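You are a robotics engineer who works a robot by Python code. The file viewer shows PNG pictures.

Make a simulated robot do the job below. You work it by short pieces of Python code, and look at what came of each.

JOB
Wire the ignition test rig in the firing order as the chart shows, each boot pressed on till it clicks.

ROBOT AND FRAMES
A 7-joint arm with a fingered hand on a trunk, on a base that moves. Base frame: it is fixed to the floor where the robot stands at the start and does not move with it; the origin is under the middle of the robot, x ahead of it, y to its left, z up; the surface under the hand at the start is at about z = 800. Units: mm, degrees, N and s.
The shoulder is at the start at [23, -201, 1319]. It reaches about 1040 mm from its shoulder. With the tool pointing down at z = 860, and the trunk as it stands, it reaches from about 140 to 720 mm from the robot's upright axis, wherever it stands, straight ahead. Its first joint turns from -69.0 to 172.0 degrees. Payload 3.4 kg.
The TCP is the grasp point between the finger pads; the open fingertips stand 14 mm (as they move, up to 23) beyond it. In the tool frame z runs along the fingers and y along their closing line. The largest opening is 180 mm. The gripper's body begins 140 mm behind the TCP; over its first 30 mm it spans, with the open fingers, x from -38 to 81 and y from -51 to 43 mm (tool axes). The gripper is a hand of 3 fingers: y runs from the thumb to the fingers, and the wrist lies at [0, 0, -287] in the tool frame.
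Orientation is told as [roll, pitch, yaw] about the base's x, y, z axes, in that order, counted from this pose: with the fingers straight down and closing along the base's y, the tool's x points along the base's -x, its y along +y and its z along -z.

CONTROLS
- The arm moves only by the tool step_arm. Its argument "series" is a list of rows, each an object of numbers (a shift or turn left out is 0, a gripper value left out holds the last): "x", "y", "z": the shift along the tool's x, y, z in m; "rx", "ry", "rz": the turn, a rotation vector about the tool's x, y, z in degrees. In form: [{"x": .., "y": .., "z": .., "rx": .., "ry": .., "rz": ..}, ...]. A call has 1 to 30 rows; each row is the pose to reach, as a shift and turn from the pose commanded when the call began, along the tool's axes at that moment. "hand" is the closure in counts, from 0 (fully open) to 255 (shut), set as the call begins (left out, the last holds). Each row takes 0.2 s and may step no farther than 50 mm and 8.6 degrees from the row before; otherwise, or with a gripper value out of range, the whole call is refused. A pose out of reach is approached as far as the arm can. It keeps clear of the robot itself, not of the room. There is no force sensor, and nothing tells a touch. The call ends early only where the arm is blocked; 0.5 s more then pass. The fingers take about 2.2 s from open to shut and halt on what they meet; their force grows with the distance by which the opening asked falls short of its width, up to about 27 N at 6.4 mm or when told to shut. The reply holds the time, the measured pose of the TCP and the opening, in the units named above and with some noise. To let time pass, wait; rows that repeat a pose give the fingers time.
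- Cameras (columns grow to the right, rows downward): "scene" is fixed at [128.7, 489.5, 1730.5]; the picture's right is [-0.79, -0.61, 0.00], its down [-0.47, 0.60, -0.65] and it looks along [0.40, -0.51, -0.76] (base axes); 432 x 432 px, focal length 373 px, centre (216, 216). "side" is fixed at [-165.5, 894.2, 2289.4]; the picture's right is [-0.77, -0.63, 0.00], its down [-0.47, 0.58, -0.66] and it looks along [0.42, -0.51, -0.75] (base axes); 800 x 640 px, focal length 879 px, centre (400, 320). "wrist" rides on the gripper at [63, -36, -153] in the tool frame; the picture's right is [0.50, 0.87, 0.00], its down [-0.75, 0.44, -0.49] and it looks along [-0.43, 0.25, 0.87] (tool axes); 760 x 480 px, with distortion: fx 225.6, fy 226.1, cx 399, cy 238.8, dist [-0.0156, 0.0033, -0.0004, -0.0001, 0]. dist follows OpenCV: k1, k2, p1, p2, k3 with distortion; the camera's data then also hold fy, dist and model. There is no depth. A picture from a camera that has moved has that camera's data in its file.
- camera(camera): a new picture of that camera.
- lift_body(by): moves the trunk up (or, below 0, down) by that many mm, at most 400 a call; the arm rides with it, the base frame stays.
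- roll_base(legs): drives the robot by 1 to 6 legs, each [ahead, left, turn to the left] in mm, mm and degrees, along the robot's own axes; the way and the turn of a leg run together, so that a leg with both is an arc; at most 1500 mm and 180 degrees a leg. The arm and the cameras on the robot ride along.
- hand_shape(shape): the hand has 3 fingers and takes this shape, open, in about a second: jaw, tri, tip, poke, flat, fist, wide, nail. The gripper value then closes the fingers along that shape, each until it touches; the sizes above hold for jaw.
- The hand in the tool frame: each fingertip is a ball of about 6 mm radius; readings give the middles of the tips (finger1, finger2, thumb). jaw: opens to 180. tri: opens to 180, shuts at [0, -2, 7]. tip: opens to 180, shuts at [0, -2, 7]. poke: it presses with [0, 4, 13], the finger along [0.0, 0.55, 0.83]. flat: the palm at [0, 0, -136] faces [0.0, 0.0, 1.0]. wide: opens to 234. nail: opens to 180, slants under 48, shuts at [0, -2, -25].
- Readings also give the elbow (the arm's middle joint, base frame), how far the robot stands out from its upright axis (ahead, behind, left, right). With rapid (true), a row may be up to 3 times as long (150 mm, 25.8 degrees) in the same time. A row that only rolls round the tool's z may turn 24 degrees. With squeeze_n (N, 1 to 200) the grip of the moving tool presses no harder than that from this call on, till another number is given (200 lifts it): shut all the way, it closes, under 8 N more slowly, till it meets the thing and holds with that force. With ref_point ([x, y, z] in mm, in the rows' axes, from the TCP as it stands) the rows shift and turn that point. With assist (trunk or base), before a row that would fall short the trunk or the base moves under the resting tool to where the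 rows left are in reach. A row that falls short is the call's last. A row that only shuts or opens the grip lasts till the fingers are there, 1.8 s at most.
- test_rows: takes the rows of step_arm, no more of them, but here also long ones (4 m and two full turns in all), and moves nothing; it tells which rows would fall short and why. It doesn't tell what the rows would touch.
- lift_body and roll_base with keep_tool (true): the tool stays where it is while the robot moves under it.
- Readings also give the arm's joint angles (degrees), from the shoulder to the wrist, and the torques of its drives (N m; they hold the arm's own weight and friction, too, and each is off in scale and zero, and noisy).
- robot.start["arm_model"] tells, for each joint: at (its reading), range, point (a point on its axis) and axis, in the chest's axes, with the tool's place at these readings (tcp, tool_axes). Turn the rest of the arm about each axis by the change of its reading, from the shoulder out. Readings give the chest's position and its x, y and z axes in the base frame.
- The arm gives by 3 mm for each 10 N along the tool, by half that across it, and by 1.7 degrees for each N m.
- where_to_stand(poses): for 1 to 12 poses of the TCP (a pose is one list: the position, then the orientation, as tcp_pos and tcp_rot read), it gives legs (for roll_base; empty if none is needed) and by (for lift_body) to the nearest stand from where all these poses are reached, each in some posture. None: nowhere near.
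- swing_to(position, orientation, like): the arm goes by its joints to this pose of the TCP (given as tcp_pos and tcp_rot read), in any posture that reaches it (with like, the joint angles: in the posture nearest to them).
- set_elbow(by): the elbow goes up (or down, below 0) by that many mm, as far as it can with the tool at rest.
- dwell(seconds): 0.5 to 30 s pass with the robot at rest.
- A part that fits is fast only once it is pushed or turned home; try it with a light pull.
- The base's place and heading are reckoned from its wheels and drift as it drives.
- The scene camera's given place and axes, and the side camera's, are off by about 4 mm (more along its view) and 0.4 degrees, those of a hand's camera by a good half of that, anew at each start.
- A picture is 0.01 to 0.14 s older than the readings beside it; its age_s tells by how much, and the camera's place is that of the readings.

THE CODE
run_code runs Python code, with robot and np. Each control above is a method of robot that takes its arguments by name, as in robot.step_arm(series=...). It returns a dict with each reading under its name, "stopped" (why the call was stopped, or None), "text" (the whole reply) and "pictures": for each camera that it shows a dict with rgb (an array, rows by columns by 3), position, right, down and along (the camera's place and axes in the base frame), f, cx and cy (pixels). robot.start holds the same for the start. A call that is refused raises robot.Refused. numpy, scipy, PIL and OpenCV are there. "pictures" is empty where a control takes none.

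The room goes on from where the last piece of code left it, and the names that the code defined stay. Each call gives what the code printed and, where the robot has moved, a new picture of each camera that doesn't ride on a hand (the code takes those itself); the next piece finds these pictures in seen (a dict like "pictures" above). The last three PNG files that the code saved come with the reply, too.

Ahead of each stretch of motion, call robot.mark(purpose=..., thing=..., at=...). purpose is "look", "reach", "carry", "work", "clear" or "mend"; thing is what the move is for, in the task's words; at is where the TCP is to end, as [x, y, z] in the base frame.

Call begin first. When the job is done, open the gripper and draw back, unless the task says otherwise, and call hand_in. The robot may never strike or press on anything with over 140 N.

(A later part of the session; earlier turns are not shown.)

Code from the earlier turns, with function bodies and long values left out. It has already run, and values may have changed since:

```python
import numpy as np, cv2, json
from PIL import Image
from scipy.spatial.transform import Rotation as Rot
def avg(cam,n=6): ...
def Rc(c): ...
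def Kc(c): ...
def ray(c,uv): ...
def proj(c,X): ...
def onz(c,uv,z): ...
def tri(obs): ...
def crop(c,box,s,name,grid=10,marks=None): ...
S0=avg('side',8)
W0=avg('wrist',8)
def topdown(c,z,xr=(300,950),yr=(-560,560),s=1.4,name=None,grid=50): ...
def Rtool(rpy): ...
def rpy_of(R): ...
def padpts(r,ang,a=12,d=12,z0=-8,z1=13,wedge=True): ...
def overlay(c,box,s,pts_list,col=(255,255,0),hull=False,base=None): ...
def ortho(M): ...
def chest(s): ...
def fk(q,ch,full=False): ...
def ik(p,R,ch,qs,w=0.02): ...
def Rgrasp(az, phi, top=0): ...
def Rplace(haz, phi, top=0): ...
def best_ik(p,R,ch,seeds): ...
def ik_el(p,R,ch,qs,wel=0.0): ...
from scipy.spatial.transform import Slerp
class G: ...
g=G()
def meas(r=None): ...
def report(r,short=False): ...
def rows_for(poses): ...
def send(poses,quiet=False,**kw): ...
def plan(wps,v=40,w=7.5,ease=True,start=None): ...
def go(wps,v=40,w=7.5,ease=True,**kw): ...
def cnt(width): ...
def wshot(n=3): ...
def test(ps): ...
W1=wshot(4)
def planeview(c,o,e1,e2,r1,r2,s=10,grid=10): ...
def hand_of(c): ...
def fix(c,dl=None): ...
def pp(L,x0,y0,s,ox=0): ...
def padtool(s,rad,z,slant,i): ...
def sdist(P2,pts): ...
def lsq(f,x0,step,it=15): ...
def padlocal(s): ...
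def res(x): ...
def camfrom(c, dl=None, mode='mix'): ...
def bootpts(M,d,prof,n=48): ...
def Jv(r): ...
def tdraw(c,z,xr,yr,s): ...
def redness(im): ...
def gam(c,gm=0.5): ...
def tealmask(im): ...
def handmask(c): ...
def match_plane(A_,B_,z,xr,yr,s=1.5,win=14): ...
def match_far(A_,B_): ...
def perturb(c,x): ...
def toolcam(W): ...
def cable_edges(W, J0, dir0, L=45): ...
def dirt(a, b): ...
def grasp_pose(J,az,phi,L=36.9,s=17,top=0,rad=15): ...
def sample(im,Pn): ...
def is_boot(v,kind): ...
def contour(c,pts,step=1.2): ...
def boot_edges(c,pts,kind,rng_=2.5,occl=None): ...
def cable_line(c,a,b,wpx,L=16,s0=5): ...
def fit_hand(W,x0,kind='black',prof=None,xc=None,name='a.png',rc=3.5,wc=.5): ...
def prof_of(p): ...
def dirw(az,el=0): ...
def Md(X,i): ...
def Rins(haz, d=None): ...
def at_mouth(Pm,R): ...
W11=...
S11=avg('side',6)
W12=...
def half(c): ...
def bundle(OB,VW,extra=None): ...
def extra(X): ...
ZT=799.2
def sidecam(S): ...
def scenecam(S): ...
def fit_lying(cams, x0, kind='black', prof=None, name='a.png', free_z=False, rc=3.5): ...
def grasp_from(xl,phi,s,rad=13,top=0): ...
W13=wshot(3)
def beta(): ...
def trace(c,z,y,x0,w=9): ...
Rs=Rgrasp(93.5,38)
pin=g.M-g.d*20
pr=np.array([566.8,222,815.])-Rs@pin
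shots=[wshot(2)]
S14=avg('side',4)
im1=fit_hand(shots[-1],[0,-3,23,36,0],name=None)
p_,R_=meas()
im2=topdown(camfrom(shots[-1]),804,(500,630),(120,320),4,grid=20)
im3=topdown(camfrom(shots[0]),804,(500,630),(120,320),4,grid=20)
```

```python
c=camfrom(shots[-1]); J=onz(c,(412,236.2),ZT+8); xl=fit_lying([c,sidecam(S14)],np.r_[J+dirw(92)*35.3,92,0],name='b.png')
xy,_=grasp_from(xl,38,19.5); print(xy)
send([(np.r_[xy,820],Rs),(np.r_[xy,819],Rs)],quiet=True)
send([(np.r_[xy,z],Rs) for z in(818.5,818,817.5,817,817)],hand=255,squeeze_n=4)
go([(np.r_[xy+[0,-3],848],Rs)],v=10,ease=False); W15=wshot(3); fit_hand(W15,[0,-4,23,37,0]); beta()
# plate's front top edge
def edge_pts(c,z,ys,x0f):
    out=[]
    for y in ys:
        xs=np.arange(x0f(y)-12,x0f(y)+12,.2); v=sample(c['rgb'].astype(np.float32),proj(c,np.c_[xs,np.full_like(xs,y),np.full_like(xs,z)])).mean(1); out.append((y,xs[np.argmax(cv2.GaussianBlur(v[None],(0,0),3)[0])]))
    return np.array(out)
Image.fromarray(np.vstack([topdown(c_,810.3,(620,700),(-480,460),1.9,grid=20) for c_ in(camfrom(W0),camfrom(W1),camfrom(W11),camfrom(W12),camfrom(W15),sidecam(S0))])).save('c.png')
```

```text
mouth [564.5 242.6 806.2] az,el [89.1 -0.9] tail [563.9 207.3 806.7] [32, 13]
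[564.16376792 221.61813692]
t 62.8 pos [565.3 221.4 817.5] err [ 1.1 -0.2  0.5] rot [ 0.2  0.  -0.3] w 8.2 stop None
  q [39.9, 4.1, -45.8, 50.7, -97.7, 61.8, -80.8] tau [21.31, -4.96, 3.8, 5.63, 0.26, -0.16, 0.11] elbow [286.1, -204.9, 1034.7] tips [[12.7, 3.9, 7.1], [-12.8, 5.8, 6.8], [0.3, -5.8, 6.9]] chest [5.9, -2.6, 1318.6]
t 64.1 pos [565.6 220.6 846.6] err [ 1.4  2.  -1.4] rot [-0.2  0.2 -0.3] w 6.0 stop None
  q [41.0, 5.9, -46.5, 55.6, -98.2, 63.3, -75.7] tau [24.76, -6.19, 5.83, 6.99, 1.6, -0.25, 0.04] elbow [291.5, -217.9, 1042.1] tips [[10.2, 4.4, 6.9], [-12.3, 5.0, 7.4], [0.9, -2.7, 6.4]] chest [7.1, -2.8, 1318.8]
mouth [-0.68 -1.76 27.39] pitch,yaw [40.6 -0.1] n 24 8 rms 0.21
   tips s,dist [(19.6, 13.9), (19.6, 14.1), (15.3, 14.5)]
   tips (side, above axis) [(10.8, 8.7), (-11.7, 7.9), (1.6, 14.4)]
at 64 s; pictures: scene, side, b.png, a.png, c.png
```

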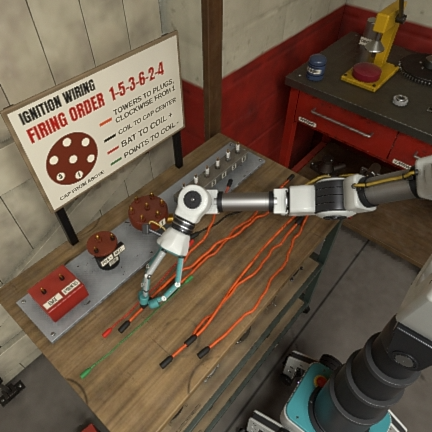

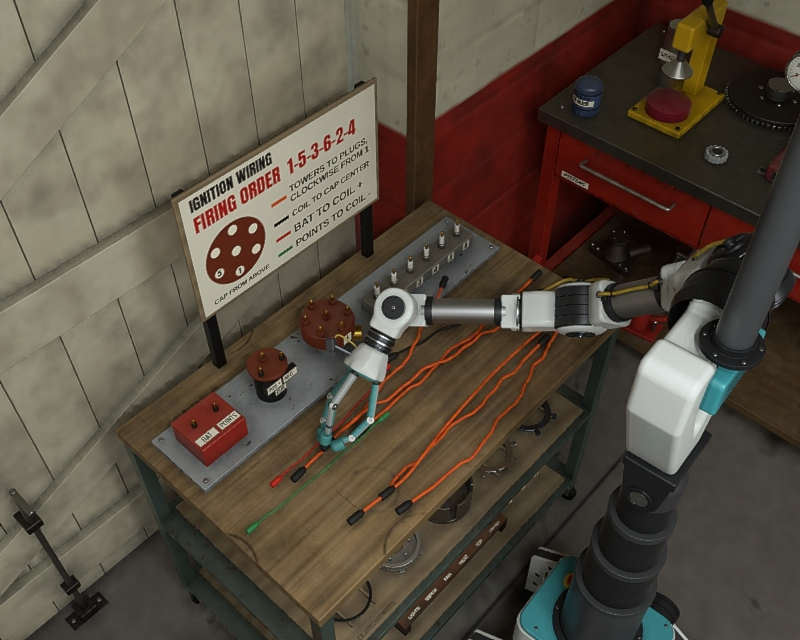

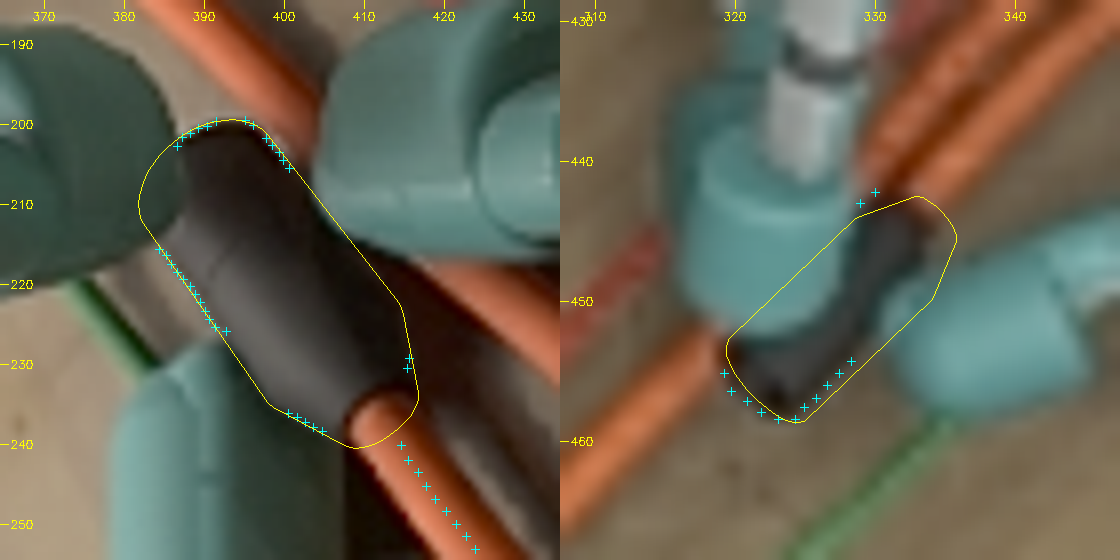

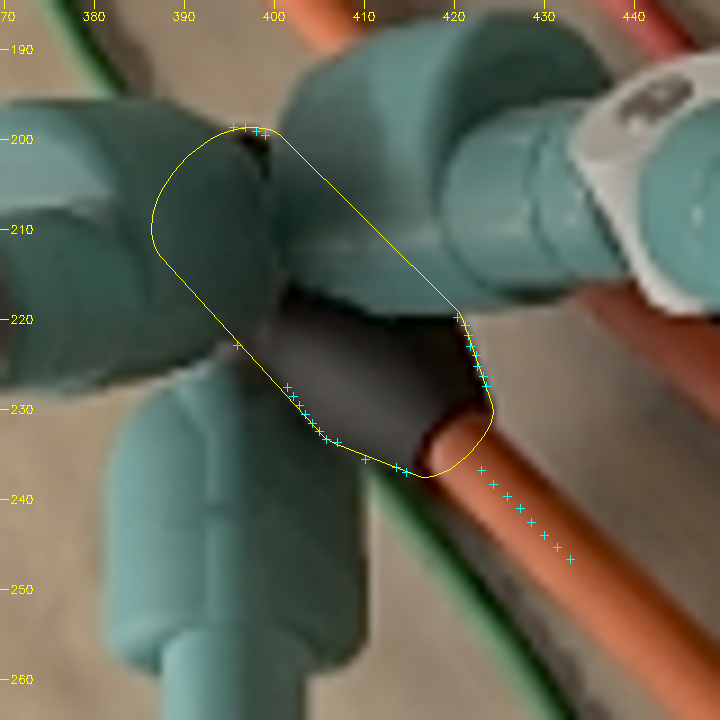

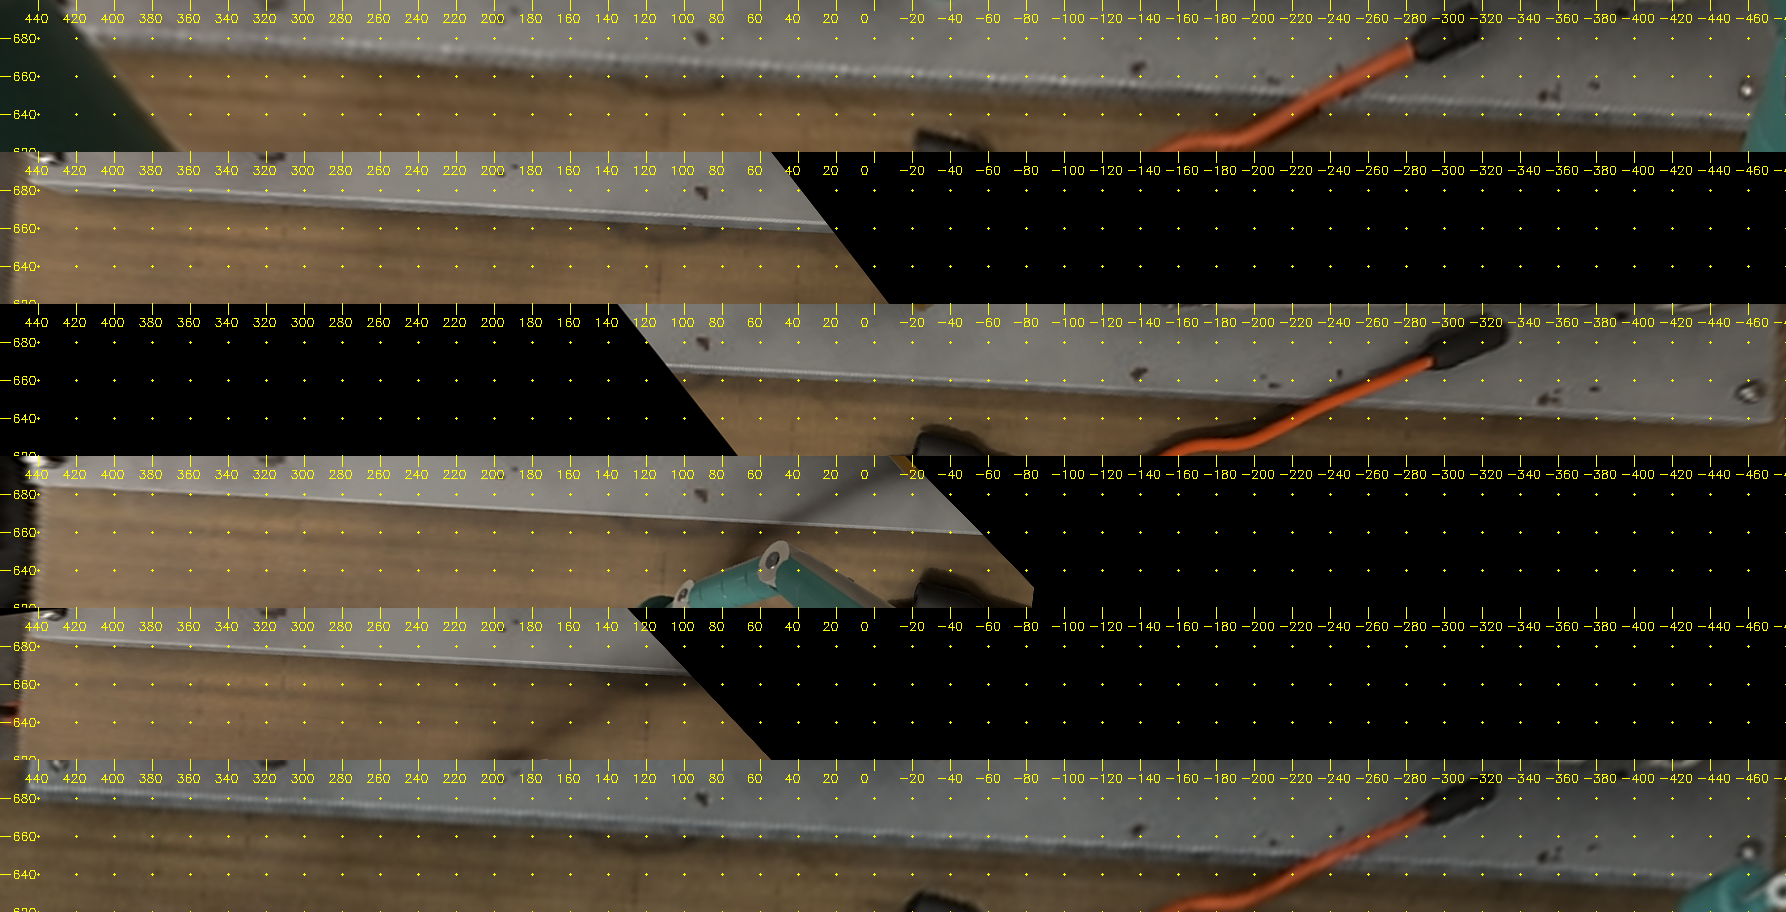

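```python
def edge_x(y): return 661.0+0.0525*y
ZP=809.8
def Rseat(side,phi=42,roll=22):
    az=87 if side>0 else -93
    return Rot.from_rotvec(dirw(87)*np.radians(-roll)).as_matrix()@Rgrasp(az,phi)
Rs=Rseat(1); ys=222; Pa=np.array([edge_x(ys)+1.0,ys,ZP+8]); pin=g.M-g.d*20; pr=Pa-Rs@pin
uu=np.array([-np.sin(np.radians(22)),0,np.cos(np.radians(22))])
ps=plan([(pr+[-6,-2,16],Rs),(pr,Rs)],v=25,w=6); t=test(ps)
robot.mark(purpose='mend',thing='seat the boot deeper in the fingers on the plate edge',at=[float(v) for v in pr-uu*13])
send(ps); shots=[wshot(2)]; tau0=np.array(g.last['joint torques'])
c=camfrom(shots[0]); eg=np.array([[edge_x(y),y,ZP] for y in range(120,330,5)])
Image.fromarray(overlay(gam(c,.7),(340,150,480,290),7,[eg])).save('a.png')
```

```text
every row is in reach
fingertips at the last pose, as now bent (base frame): [[681.0, 223.0, 830.0], [661.0, 223.0, 821.0], [670.0, 228.0, 832.0]]
t 65.8 pos [669.6 220.4 834.6] err [ 1.6 -0.4  1.2] rot [0.  0.2 0.1] w 0.0 stop None
  q [42.6, 3.0, -45.7, 50.0, -107.5, 45.2, -85.9] tau [24.63, -6.52, 5.27, 7.2, 1.27, -0.45, 0.06] elbow [300.1, -200.5, 1047.0] tips [[6.5, 2.8, 8.0], [-6.1, 3.7, 8.1], [0.1, -3.6, 7.5]] chest [7.3, -2.6, 1318.5]
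at 66 s; pictures: scene, side, a.png
```

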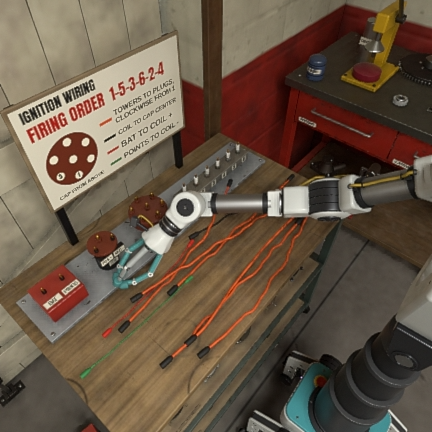

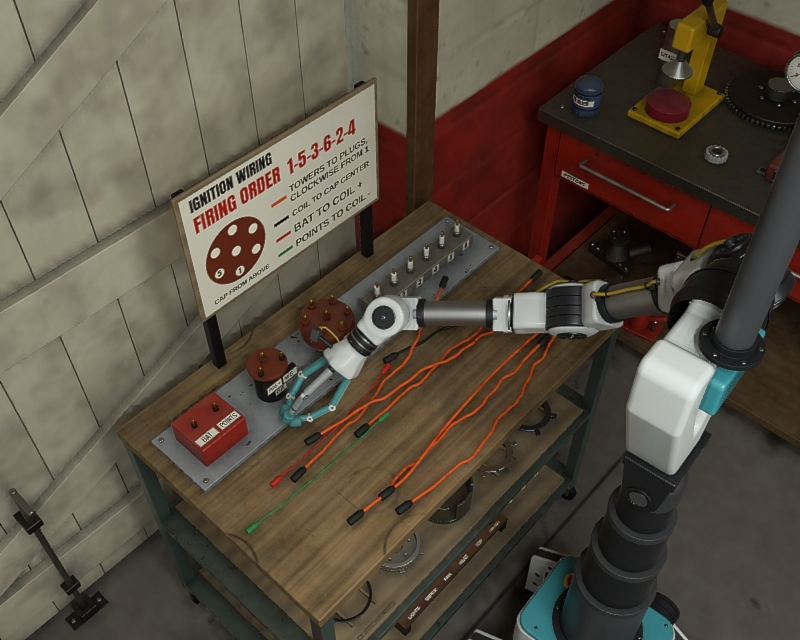

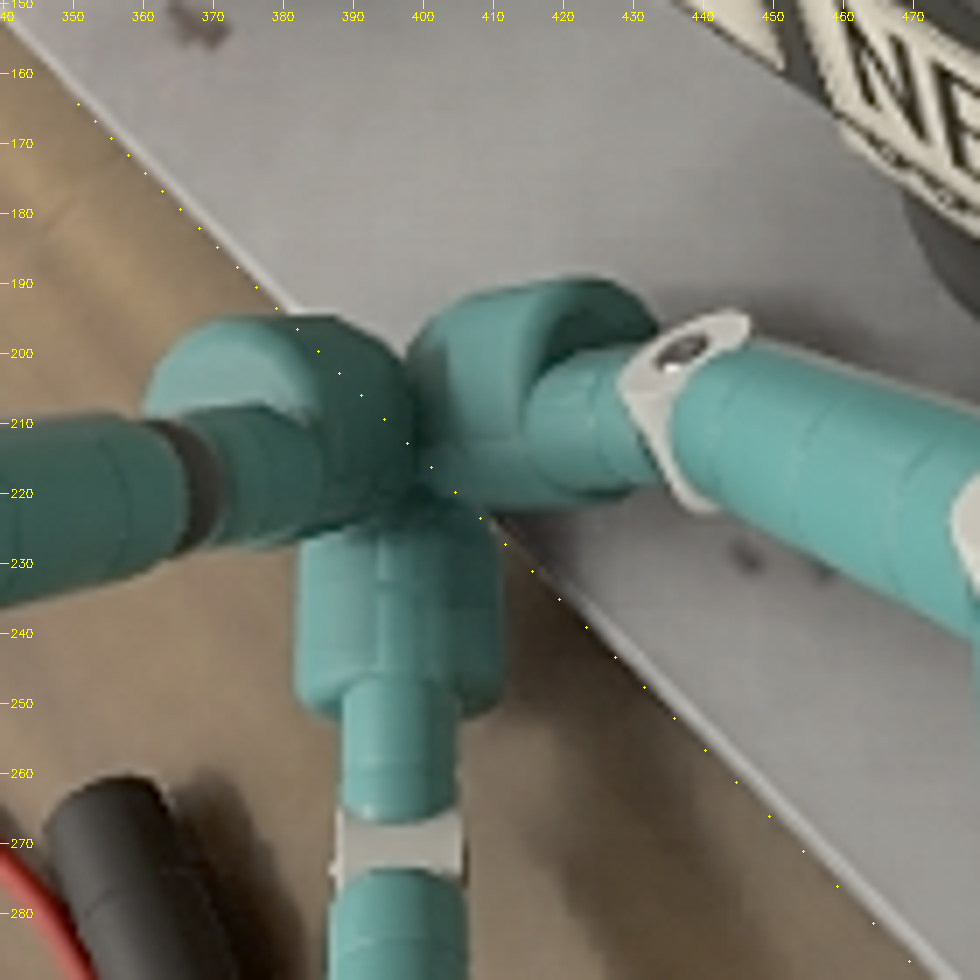

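```python
S16=avg('side',4); C16=avg('scene',4); W16=shots[0]
J=onz(sidecam(S16),(319.5,434.5),ZT+8); print(J)
xl=fit_lying([camfrom(W16),sidecam(S16),scenecam(C16)],np.r_[J+dirw(85)*35.3,85,0])
topdown(sidecam(S16),805,(330,700),(-500,400),1.8,name='b.png');
```

```text
[602.64673836 208.96283749 807.2       ]
mouth [612.1 240.1 806.7] az,el [75.2 -0.4] tail [603.1 206.  807. ] [34, 33, 24]
at 66 s; pictures: a.png, b.png
```

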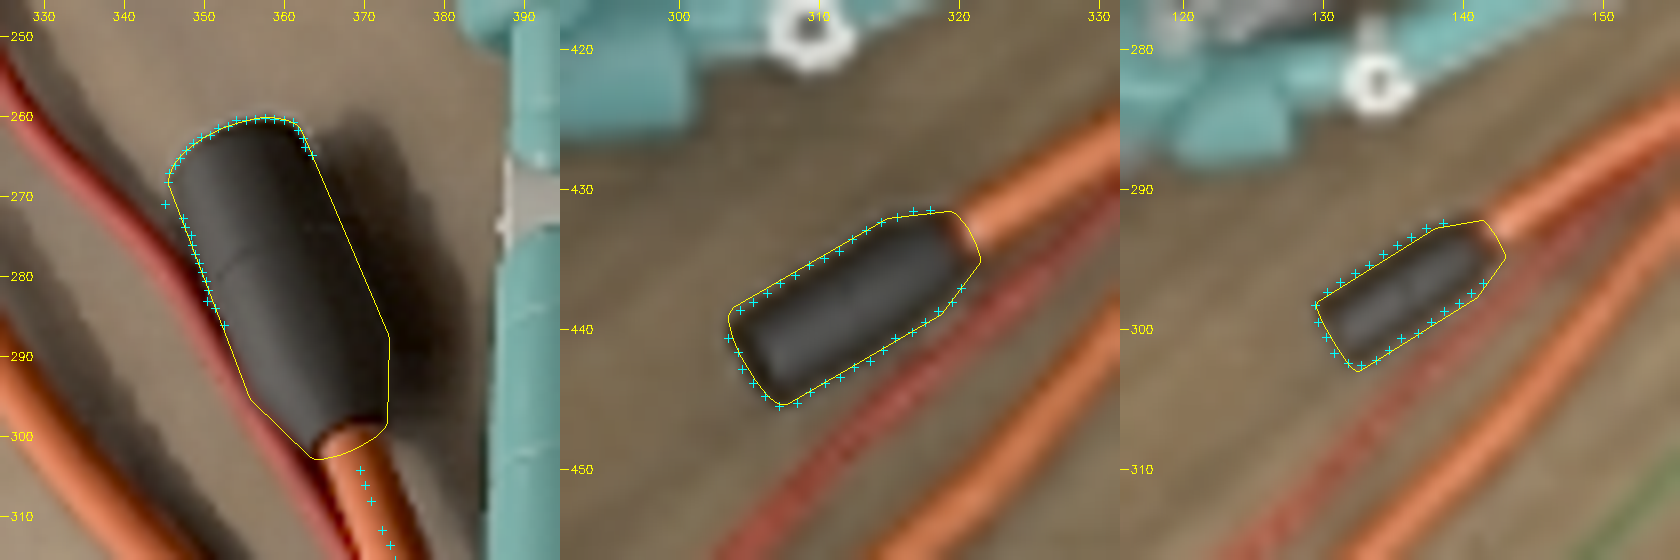

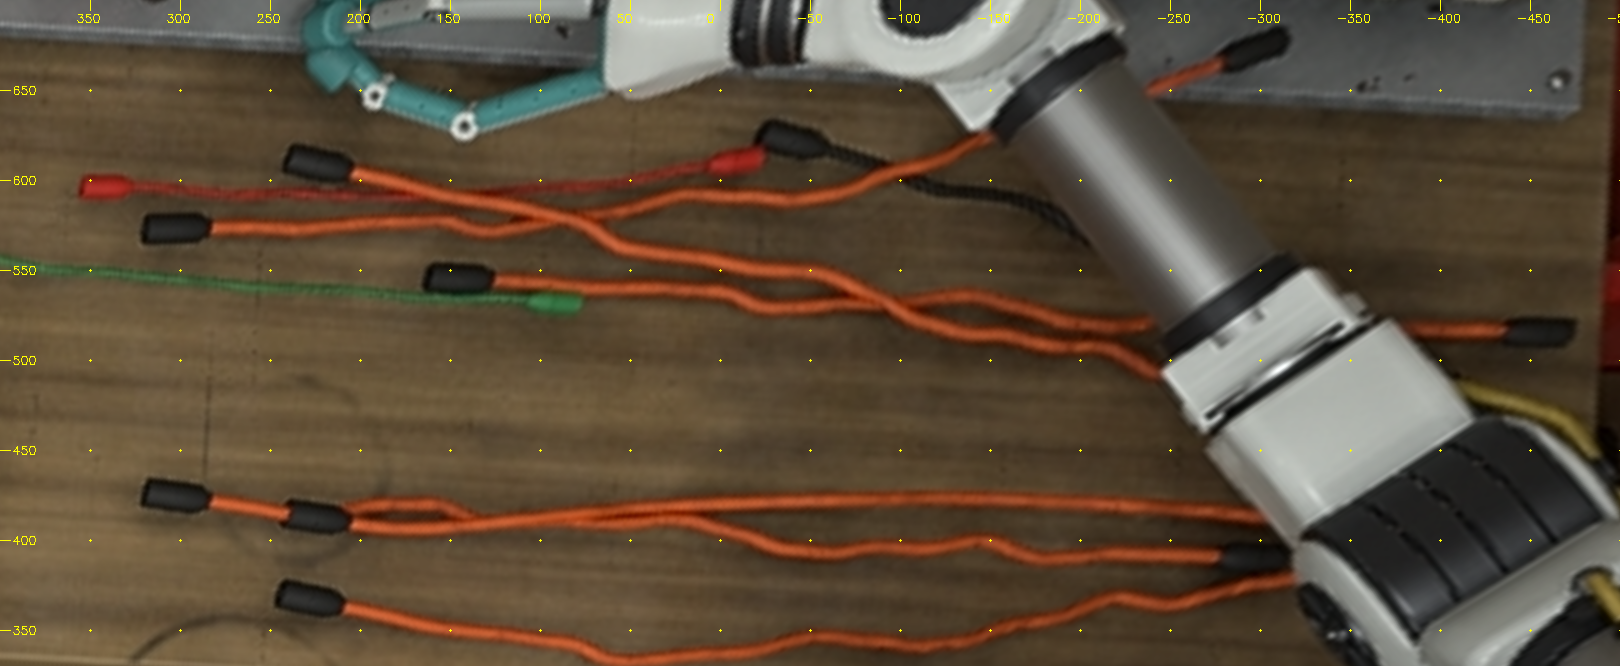

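```python
xy,Rg=grasp_from(xl,40,19); Rg=Rgrasp(77,40)
robot.mark(purpose='mend',thing='dropped boot of the orange lead',at=[float(xy[0]),float(xy[1]),817.])
go([(np.array([645,220,850.]),Slerp([0,1],Rot.from_matrix([g.R,Rg]))(.55).as_matrix()),(np.r_[xy,838],Rg),(np.r_[xy,819],Rg)],v=18,w=6,hand=cnt(24),squeeze_n=200)
shots=[wshot(2)]
send([(np.r_[xy,z],Rg) for z in(818,817,816.5,816.5)],hand=cnt(11.3)); shots.append(wshot(2))
go([(np.r_[xy,840],Rg)],v=9,ease=False); shots.append(wshot(2)); im=fit_hand(shots[-1],[0,-4,23,40,0],name=None); beta()
Image.fromarray(np.hstack([crop(gam(W,.7),(370,180,440,270),8,None) for W in shots[:2]]+[im])).save('a.png')
```

```text
t 67.8 pos [608.3 220.8 819.6] err [1.3 0.2 0.6] rot [ 0.2 -0.1 -0.1] w 25.1 stop None
  q [38.7, 5.6, -46.5, 57.0, -107.2, 50.9, -61.2] tau [22.22, -6.1, 4.98, 6.62, 1.04, -0.4, 0.03] elbow [279.9, -217.7, 1029.1] tips [[16.2, 8.8, 6.7], [-16.0, 7.8, 7.4], [-0.3, -18.3, 7.5]] chest [6.8, -2.9, 1318.6]
t 69.2 pos [608.1 222.2 820.4] err [1.1 1.6 3.9] rot [ 0.3 -0.3 -0.1] w 7.9 stop None
  q [38.7, 5.7, -46.5, 57.2, -107.2, 50.7, -61.2] tau [19.0, -4.25, 3.71, 5.68, 0.22, 0.13, 0.11] elbow [277.2, -217.1, 1028.4] tips [[7.4, -1.8, 5.6], [-5.7, -3.7, 3.7], [-0.2, -1.1, 3.2]] chest [5.7, -3.6, 1318.6]
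t 70.8 pos [606.4 223.6 841.5] err [-0.6  3.   1.5] rot [ 0.1 -0.2  0. ] w 11.7 stop None
  q [39.2, 6.3, -46.0, 60.5, -109.2, 52.8, -57.5] tau [24.01, -5.0, 5.92, 7.33, 1.47, -0.38, 0.05] elbow [281.6, -221.3, 1030.9] tips [[9.7, 5.5, 7.0], [-9.7, 6.1, 7.5], [0.1, -12.2, 6.3]] chest [7.3, -2.7, 1318.3]
mouth [  0.   -41.81 -26.64] pitch,yaw [109.4   0. ] n 1 5 rms 0.09
   tips s,dist [(55.8, 18.7), (56.5, 19.0), (38.9, 21.2)]
   tips (side, above axis) [(9.7, 16.0), (-9.7, 16.3), (0.1, 21.2)]
at 71 s; pictures: scene, side, a.png
```

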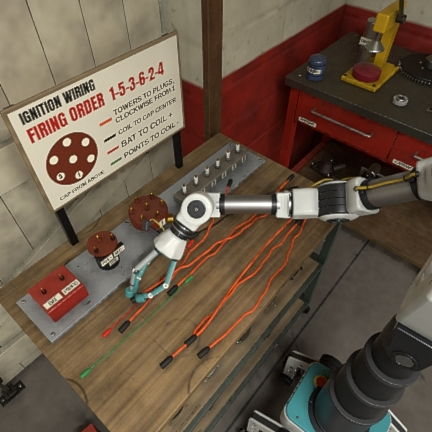

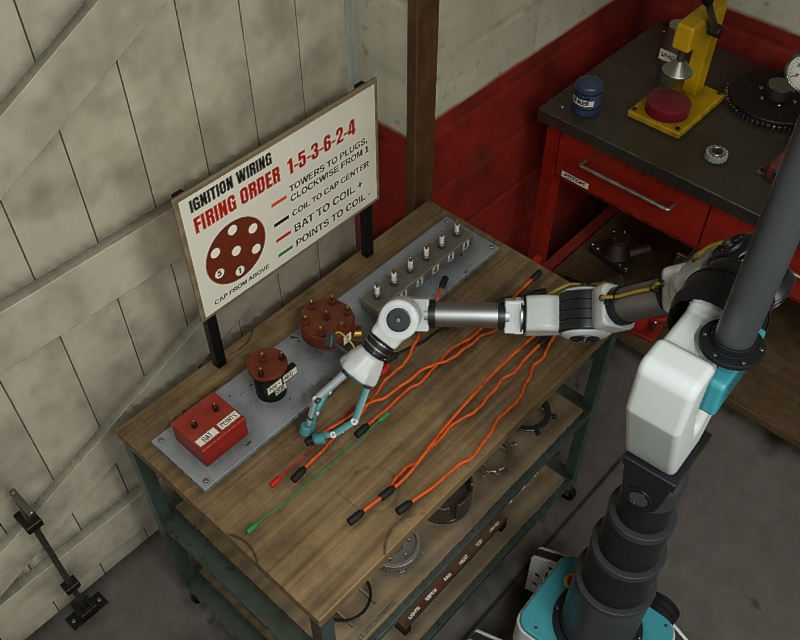

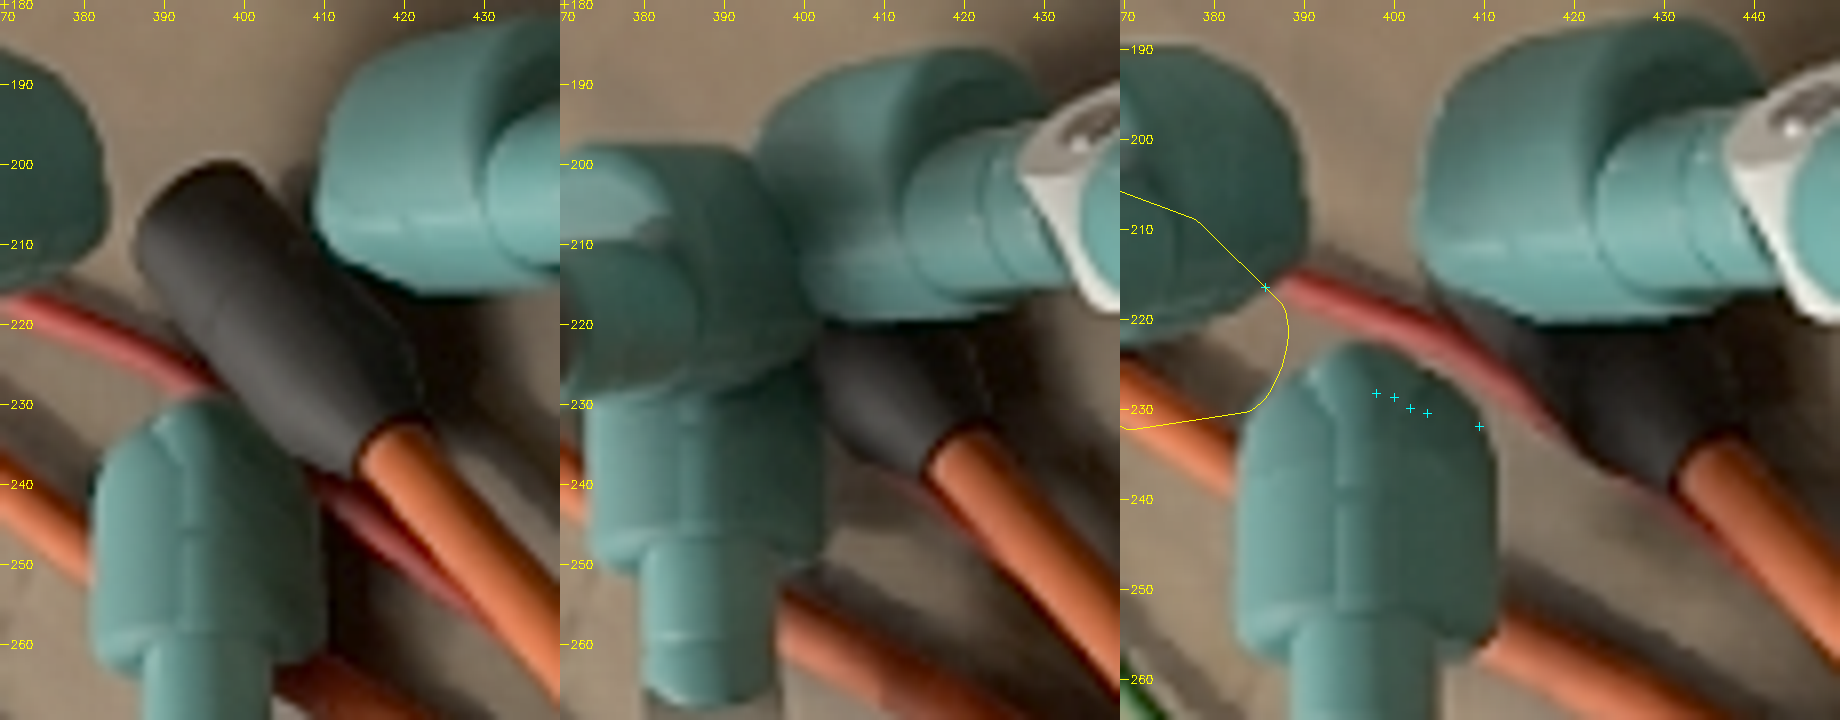

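```python
c=camfrom(shots[0]); xl=fit_lying([c],xl,name=None); xy,Rg=grasp_from(xl,40,19); Rg=Rgrasp(77,40); xy=xy-[0.8,0.5]; print(xy)
go([(np.r_[xy,836],Rg),(np.r_[xy,818.5],Rg)],v=7,ease=False,hand=cnt(23),squeeze_n=3)
shots=[wshot(2)]
send([(np.r_[xy,z],Rg) for z in(818,817.5,817,816.5,816.5,816.5)],hand=cnt(10)); shots.append(wshot(2))
Image.fromarray(np.hstack([crop(gam(W,.7),(370,180,440,270),8,None) for W in shots[:2]])).save('a.png')
```

```text
mouth [612.2 238.8 806.7] az,el [75.   0.1] tail [603.  204.7 806.7] [51]
[606.13654923 218.84185309]
t 71.9 pos [607.2 218.7 819.7] err [ 1.1 -0.1  1.2] rot [ 0.1 -0.2  0. ] w 23.6 stop None
  q [38.3, 5.8, -45.8, 57.6, -107.9, 51.4, -61.1] tau [22.36, -6.08, 5.37, 7.1, 1.25, -0.43, 0.03] elbow [271.7, -217.3, 1028.5] tips [[15.0, 8.3, 6.7], [-15.0, 9.2, 7.6], [-0.1, -18.1, 7.2]] chest [7.3, -2.6, 1318.3]
t 73.9 pos [607.5 218.8 817.2] err [ 1.4 -0.   0.7] rot [ 0.1 -0.2  0. ] w 11.9 stop None
  q [38.2, 5.6, -45.7, 57.1, -107.7, 51.2, -61.7] tau [23.02, -5.92, 5.18, 6.77, 1.02, -0.4, 0.08] elbow [279.8, -218.5, 1029.0] tips [[10.5, 5.2, 6.9], [-13.1, 3.7, 6.8], [-0.2, -9.0, 6.0]] chest [7.0, -2.9, 1318.3]
at 74 s; pictures: scene, side, a.png
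```

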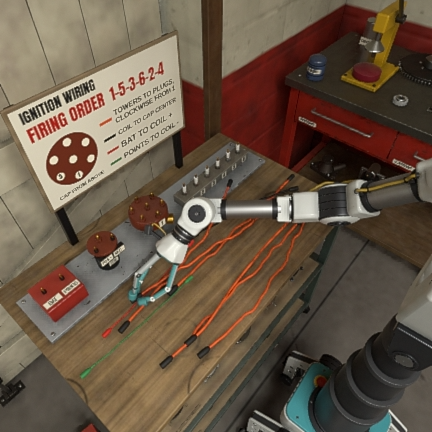

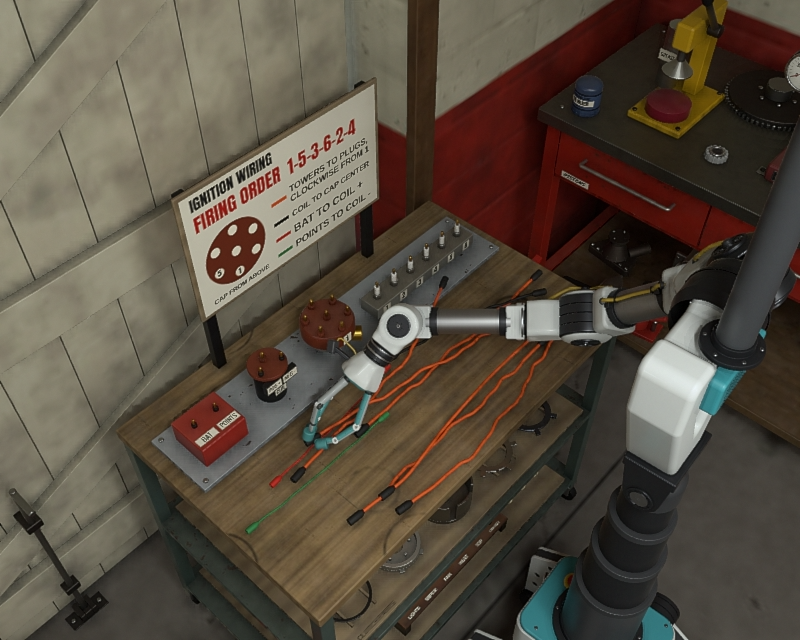

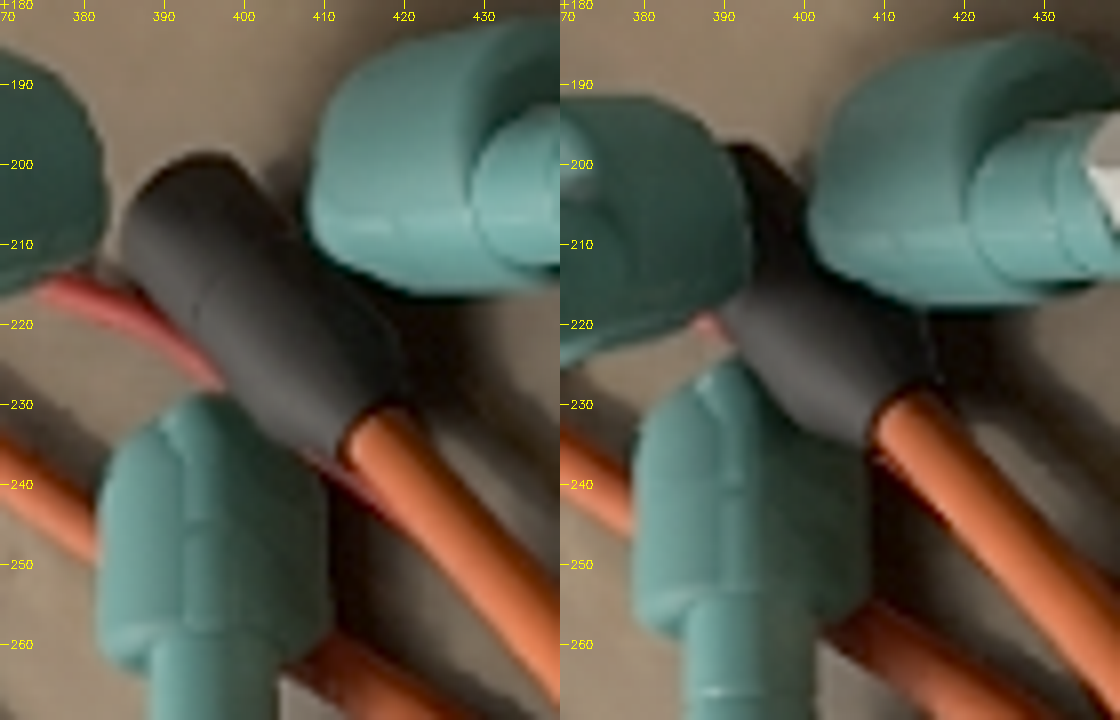

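```python
fit_hand(shots[-1],[0,-6,23,40,0],name=None); beta()
Rs=Rseat(1,41); ys=222; Pa=np.array([edge_x(ys)+0.5,ys,ZP+8]); pin=g.M-g.d*19; pr=Pa-Rs@pin-[1.2,0,0]
ps=plan([(g.p+[4,0,18],g.R),(pr+[-8,0,15],Rs),(pr+uu*3,Rs)],v=22,w=6)
robot.mark(purpose='mend',thing='seat the boot deeper in the fingers on the plate edge',at=[float(v) for v in pr-uu*7])
send(ps); shots=[wshot(2)]; tau0=np.array(g.last['joint torques'])
im=fit_hand(shots[-1],g.bx,name=None); beta(); p_,R_=meas(); print(p_+R_@(g.M-g.d*19),Pa)
c=camfrom(shots[0]); eg=np.array([[edge_x(y),y,ZP] for y in range(120,330,5)])
Image.fromarray(np.hstack([im,overlay(gam(c,.7),(350,160,470,280),6,[eg])])).save('a.png')
```

```text
mouth [-1.12 -6.47 24.9 ] pitch,yaw [36.3 -1. ] n 28 8 rms 0.21
   tips s,dist [(21.6, 11.3), (20.4, 12.6), (13.8, 13.2)]
   tips (side, above axis) [(11.2, 1.2), (-12.3, 2.5), (0.7, 13.2)]
t 75.9 pos [668.7 217.9 830.3] err [ 1.1 -0.2  0.3] rot [-0.  -0.1  0. ] w 11.2 stop None
  q [42.0, 3.3, -45.7, 49.4, -105.0, 44.3, -88.8] tau [24.5, -6.46, 5.14, 7.57, 1.24, -0.47, 0.11] elbow [297.0, -202.8, 1046.1] tips [[10.5, 5.2, 6.9], [-13.1, 3.7, 6.8], [-0.2, -9.0, 6.0]] chest [7.5, -2.6, 1318.3]
mouth [ 0.31 -5.52 27.31] pitch,yaw [34.1  4. ] n 28 7 rms 0.31
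   tips s,dist [(22.1, 12.0), (23.0, 12.4), (15.7, 14.8)]
   tips (side, above axis) [(11.7, 2.6), (-11.8, 3.8), (0.6, 14.8)]
[672.34254565 223.13225724 819.29687357] [673.155 222.    817.8  ]
at 76 s; pictures: scene, side, a.png
```

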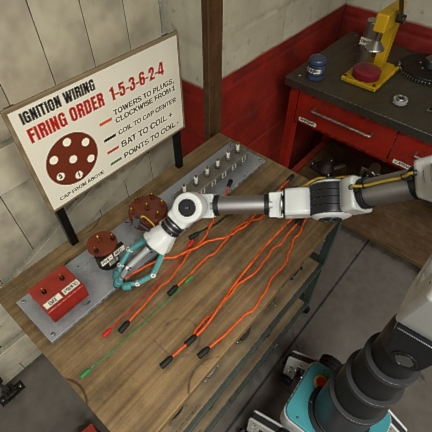

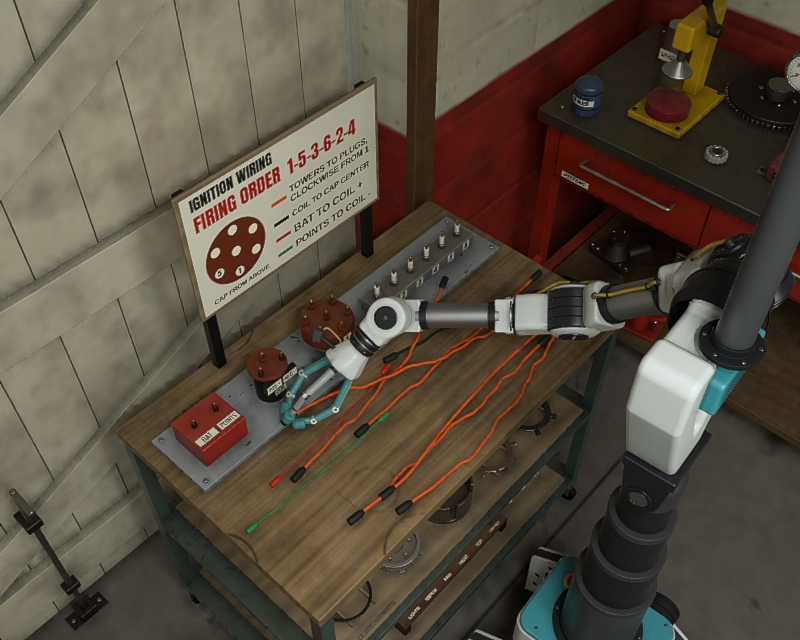

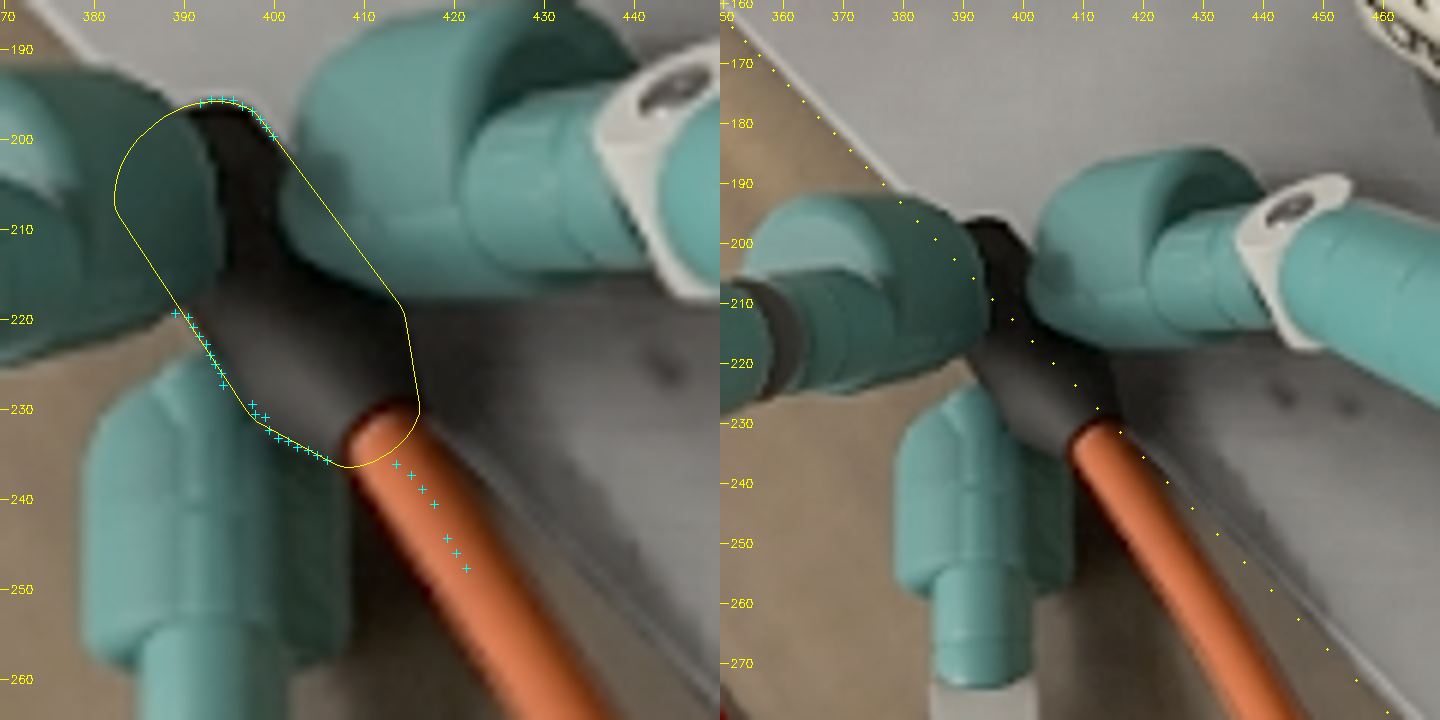

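```python
def edge_x(y): return 662.2+0.0525*y
p0=g.p+[1.2,0,0]
send([(p0-uu*2.5,Rs)],quiet=True)
r=send([(p0-uu*k,Rs) for k in(4,6,8,10,11.5)],hand=cnt(15.5)); print((np.array(r['joint torques'])-tau0).round(2)); shots.append(wshot(2))
im=fit_hand(shots[-1],g.bx+[0,-5,-2,3,0],name=None); beta(); p_,R_=meas(); print(p_+R_@(g.M-g.d*19)); print(np.array(g.last['fingertips'])@R_.T+p_)
c=camfrom(shots[-1]); eg=np.array([[edge_x(y),y,ZP] for y in range(120,330,5)])
Image.fromarray(np.hstack([im,overlay(gam(c,.7),(350,160,470,280),6,[eg])])).save('a.png')
```

```text
t 78.9 pos [673.  216.9 823.8] err [-0.2 -1.2  4.4] rot [ 0.5 -0.2  0.1] w 15.2 stop None
  q [42.3, 2.1, -44.8, 46.0, -103.3, 43.9, -92.4] tau [19.24, -5.46, 2.84, 4.21, -0.54, -0.03, 0.0] elbow [296.8, -191.0, 1046.2] tips [[12.8, 4.9, 7.1], [-15.5, 5.0, 6.8], [0.3, -12.6, 7.1]] chest [6.7, -4.4, 1318.8]
[-5.26  1.   -2.3  -3.36 -1.78  0.44 -0.11]
mouth [ -0.43 -10.03  24.05] pitch,yaw [31.2  1.7] n 34 8 rms 0.31
   tips s,dist [(21.8, 14.5), (23.0, 14.9), (13.1, 11.0)]
   tips (side, above axis) [(13.9, -4.0), (-14.4, -3.9), (1.1, 11.0)]
[674.26004122 222.90406481 818.85620343]
[[688.09914736 218.30209468 820.91731385]
 [661.87468402 219.42886477 810.33440728]
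 [672.13671564 230.54858554 828.51496054]]
at 79 s; pictures: scene, side, a.png
```

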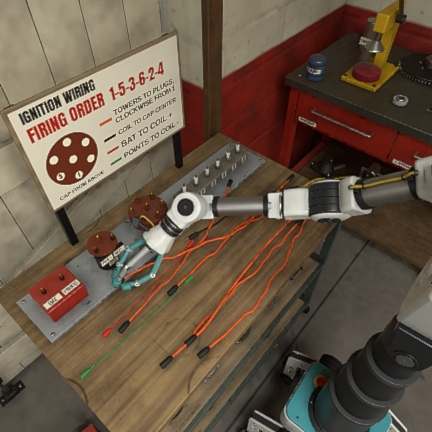

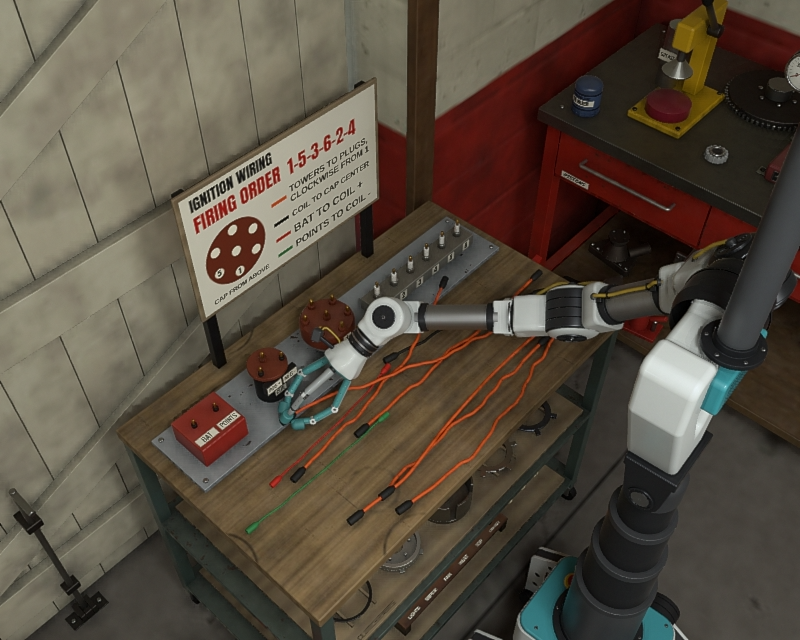

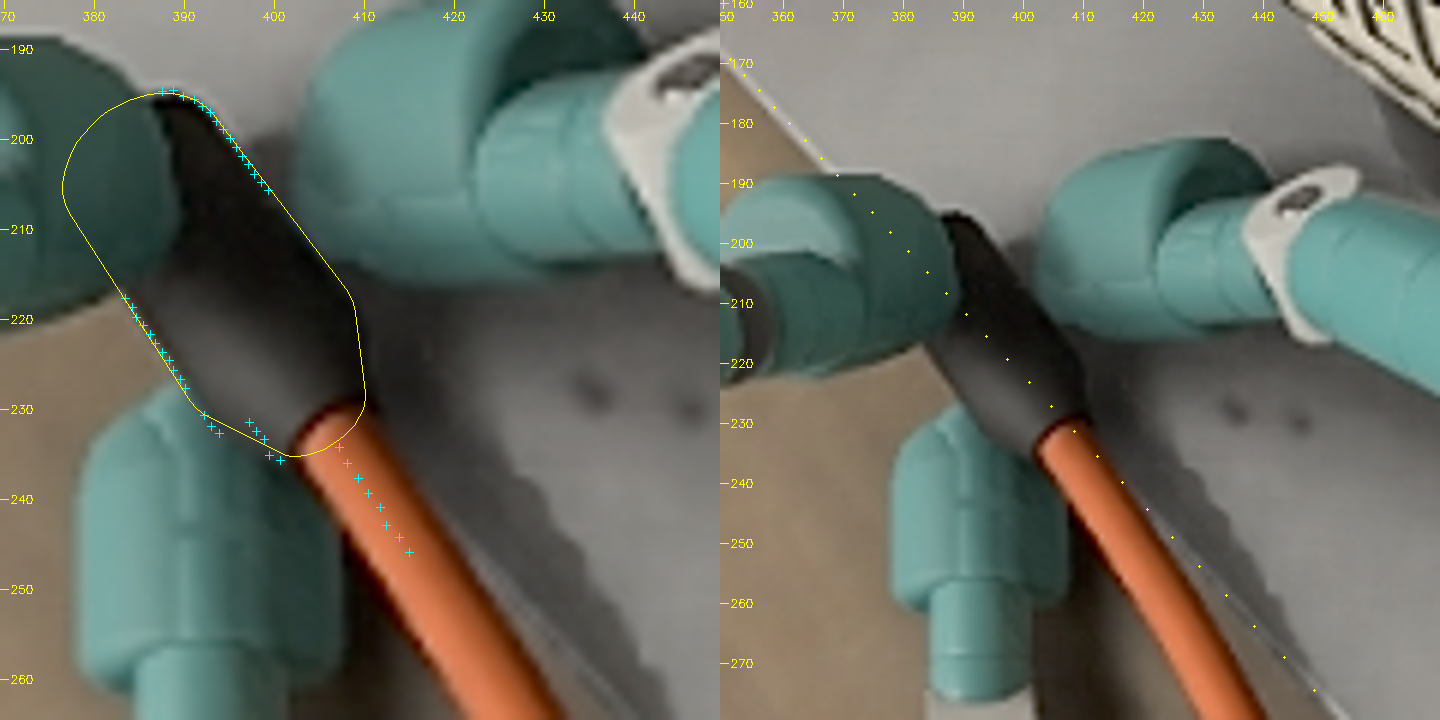

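```python
send([(g.p+uu*k,Rs) for k in(.5,1,1.5,2,2)],hand=255,squeeze_n=8); shots=[wshot(2)]
robot.mark(purpose='carry',thing='orange lead boot',at=[668,215,850])
go([(g.p+uu*14,Rs),(g.p+[-8,-4,30],Rs)],v=10,ease=False); shots.append(wshot(2))
im=fit_hand(shots[-1],g.bx,name=None); beta()
Image.fromarray(np.hstack([crop(gam(shots[0],.7),(370,185,450,265),9,None),im])).save('a.png')
```

```text
t 80.1 pos [673.4 217.2 823.3] err [ 1.  -0.9  2.1] rot [ 0.4 -0.2 -0.2] w 16.5 stop None
  q [42.3, 2.1, -44.9, 46.1, -103.4, 43.8, -92.2] tau [19.68, -5.51, 3.01, 5.67, 0.01, 0.07, 0.08] elbow [296.8, -191.0, 1046.2] tips [[9.7, 4.1, 7.3], [-13.0, 5.7, 7.8], [0.3, -13.0, 6.6]] chest [5.3, -3.5, 1317.3]
t 81.4 pos [665.4 214.9 850. ] err [ 1.   0.8 -1.2] rot [-0.1 -0.2 -0.2] w 15.1 stop None
  q [42.6, 5.5, -46.9, 54.3, -106.5, 45.6, -83.6] tau [25.51, -5.08, 5.77, 7.33, 1.46, -0.36, 0.06] elbow [295.8, -213.8, 1046.4] tips [[9.7, 4.1, 7.3], [-13.0, 5.7, 7.8], [0.3, -13.0, 6.6]] chest [6.5, -2.3, 1318.6]
mouth [ 0.37 -8.38 22.3 ] pitch,yaw [25.   5.3] n 40 8 rms 0.29
   tips s,dist [(17.9, 12.1), (20.3, 13.3), (12.2, 10.9)]
   tips (side, above axis) [(11.0, -5.0), (-11.5, -6.6), (1.1, 10.8)]
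at 81 s; pictures: scene, side, a.png
```

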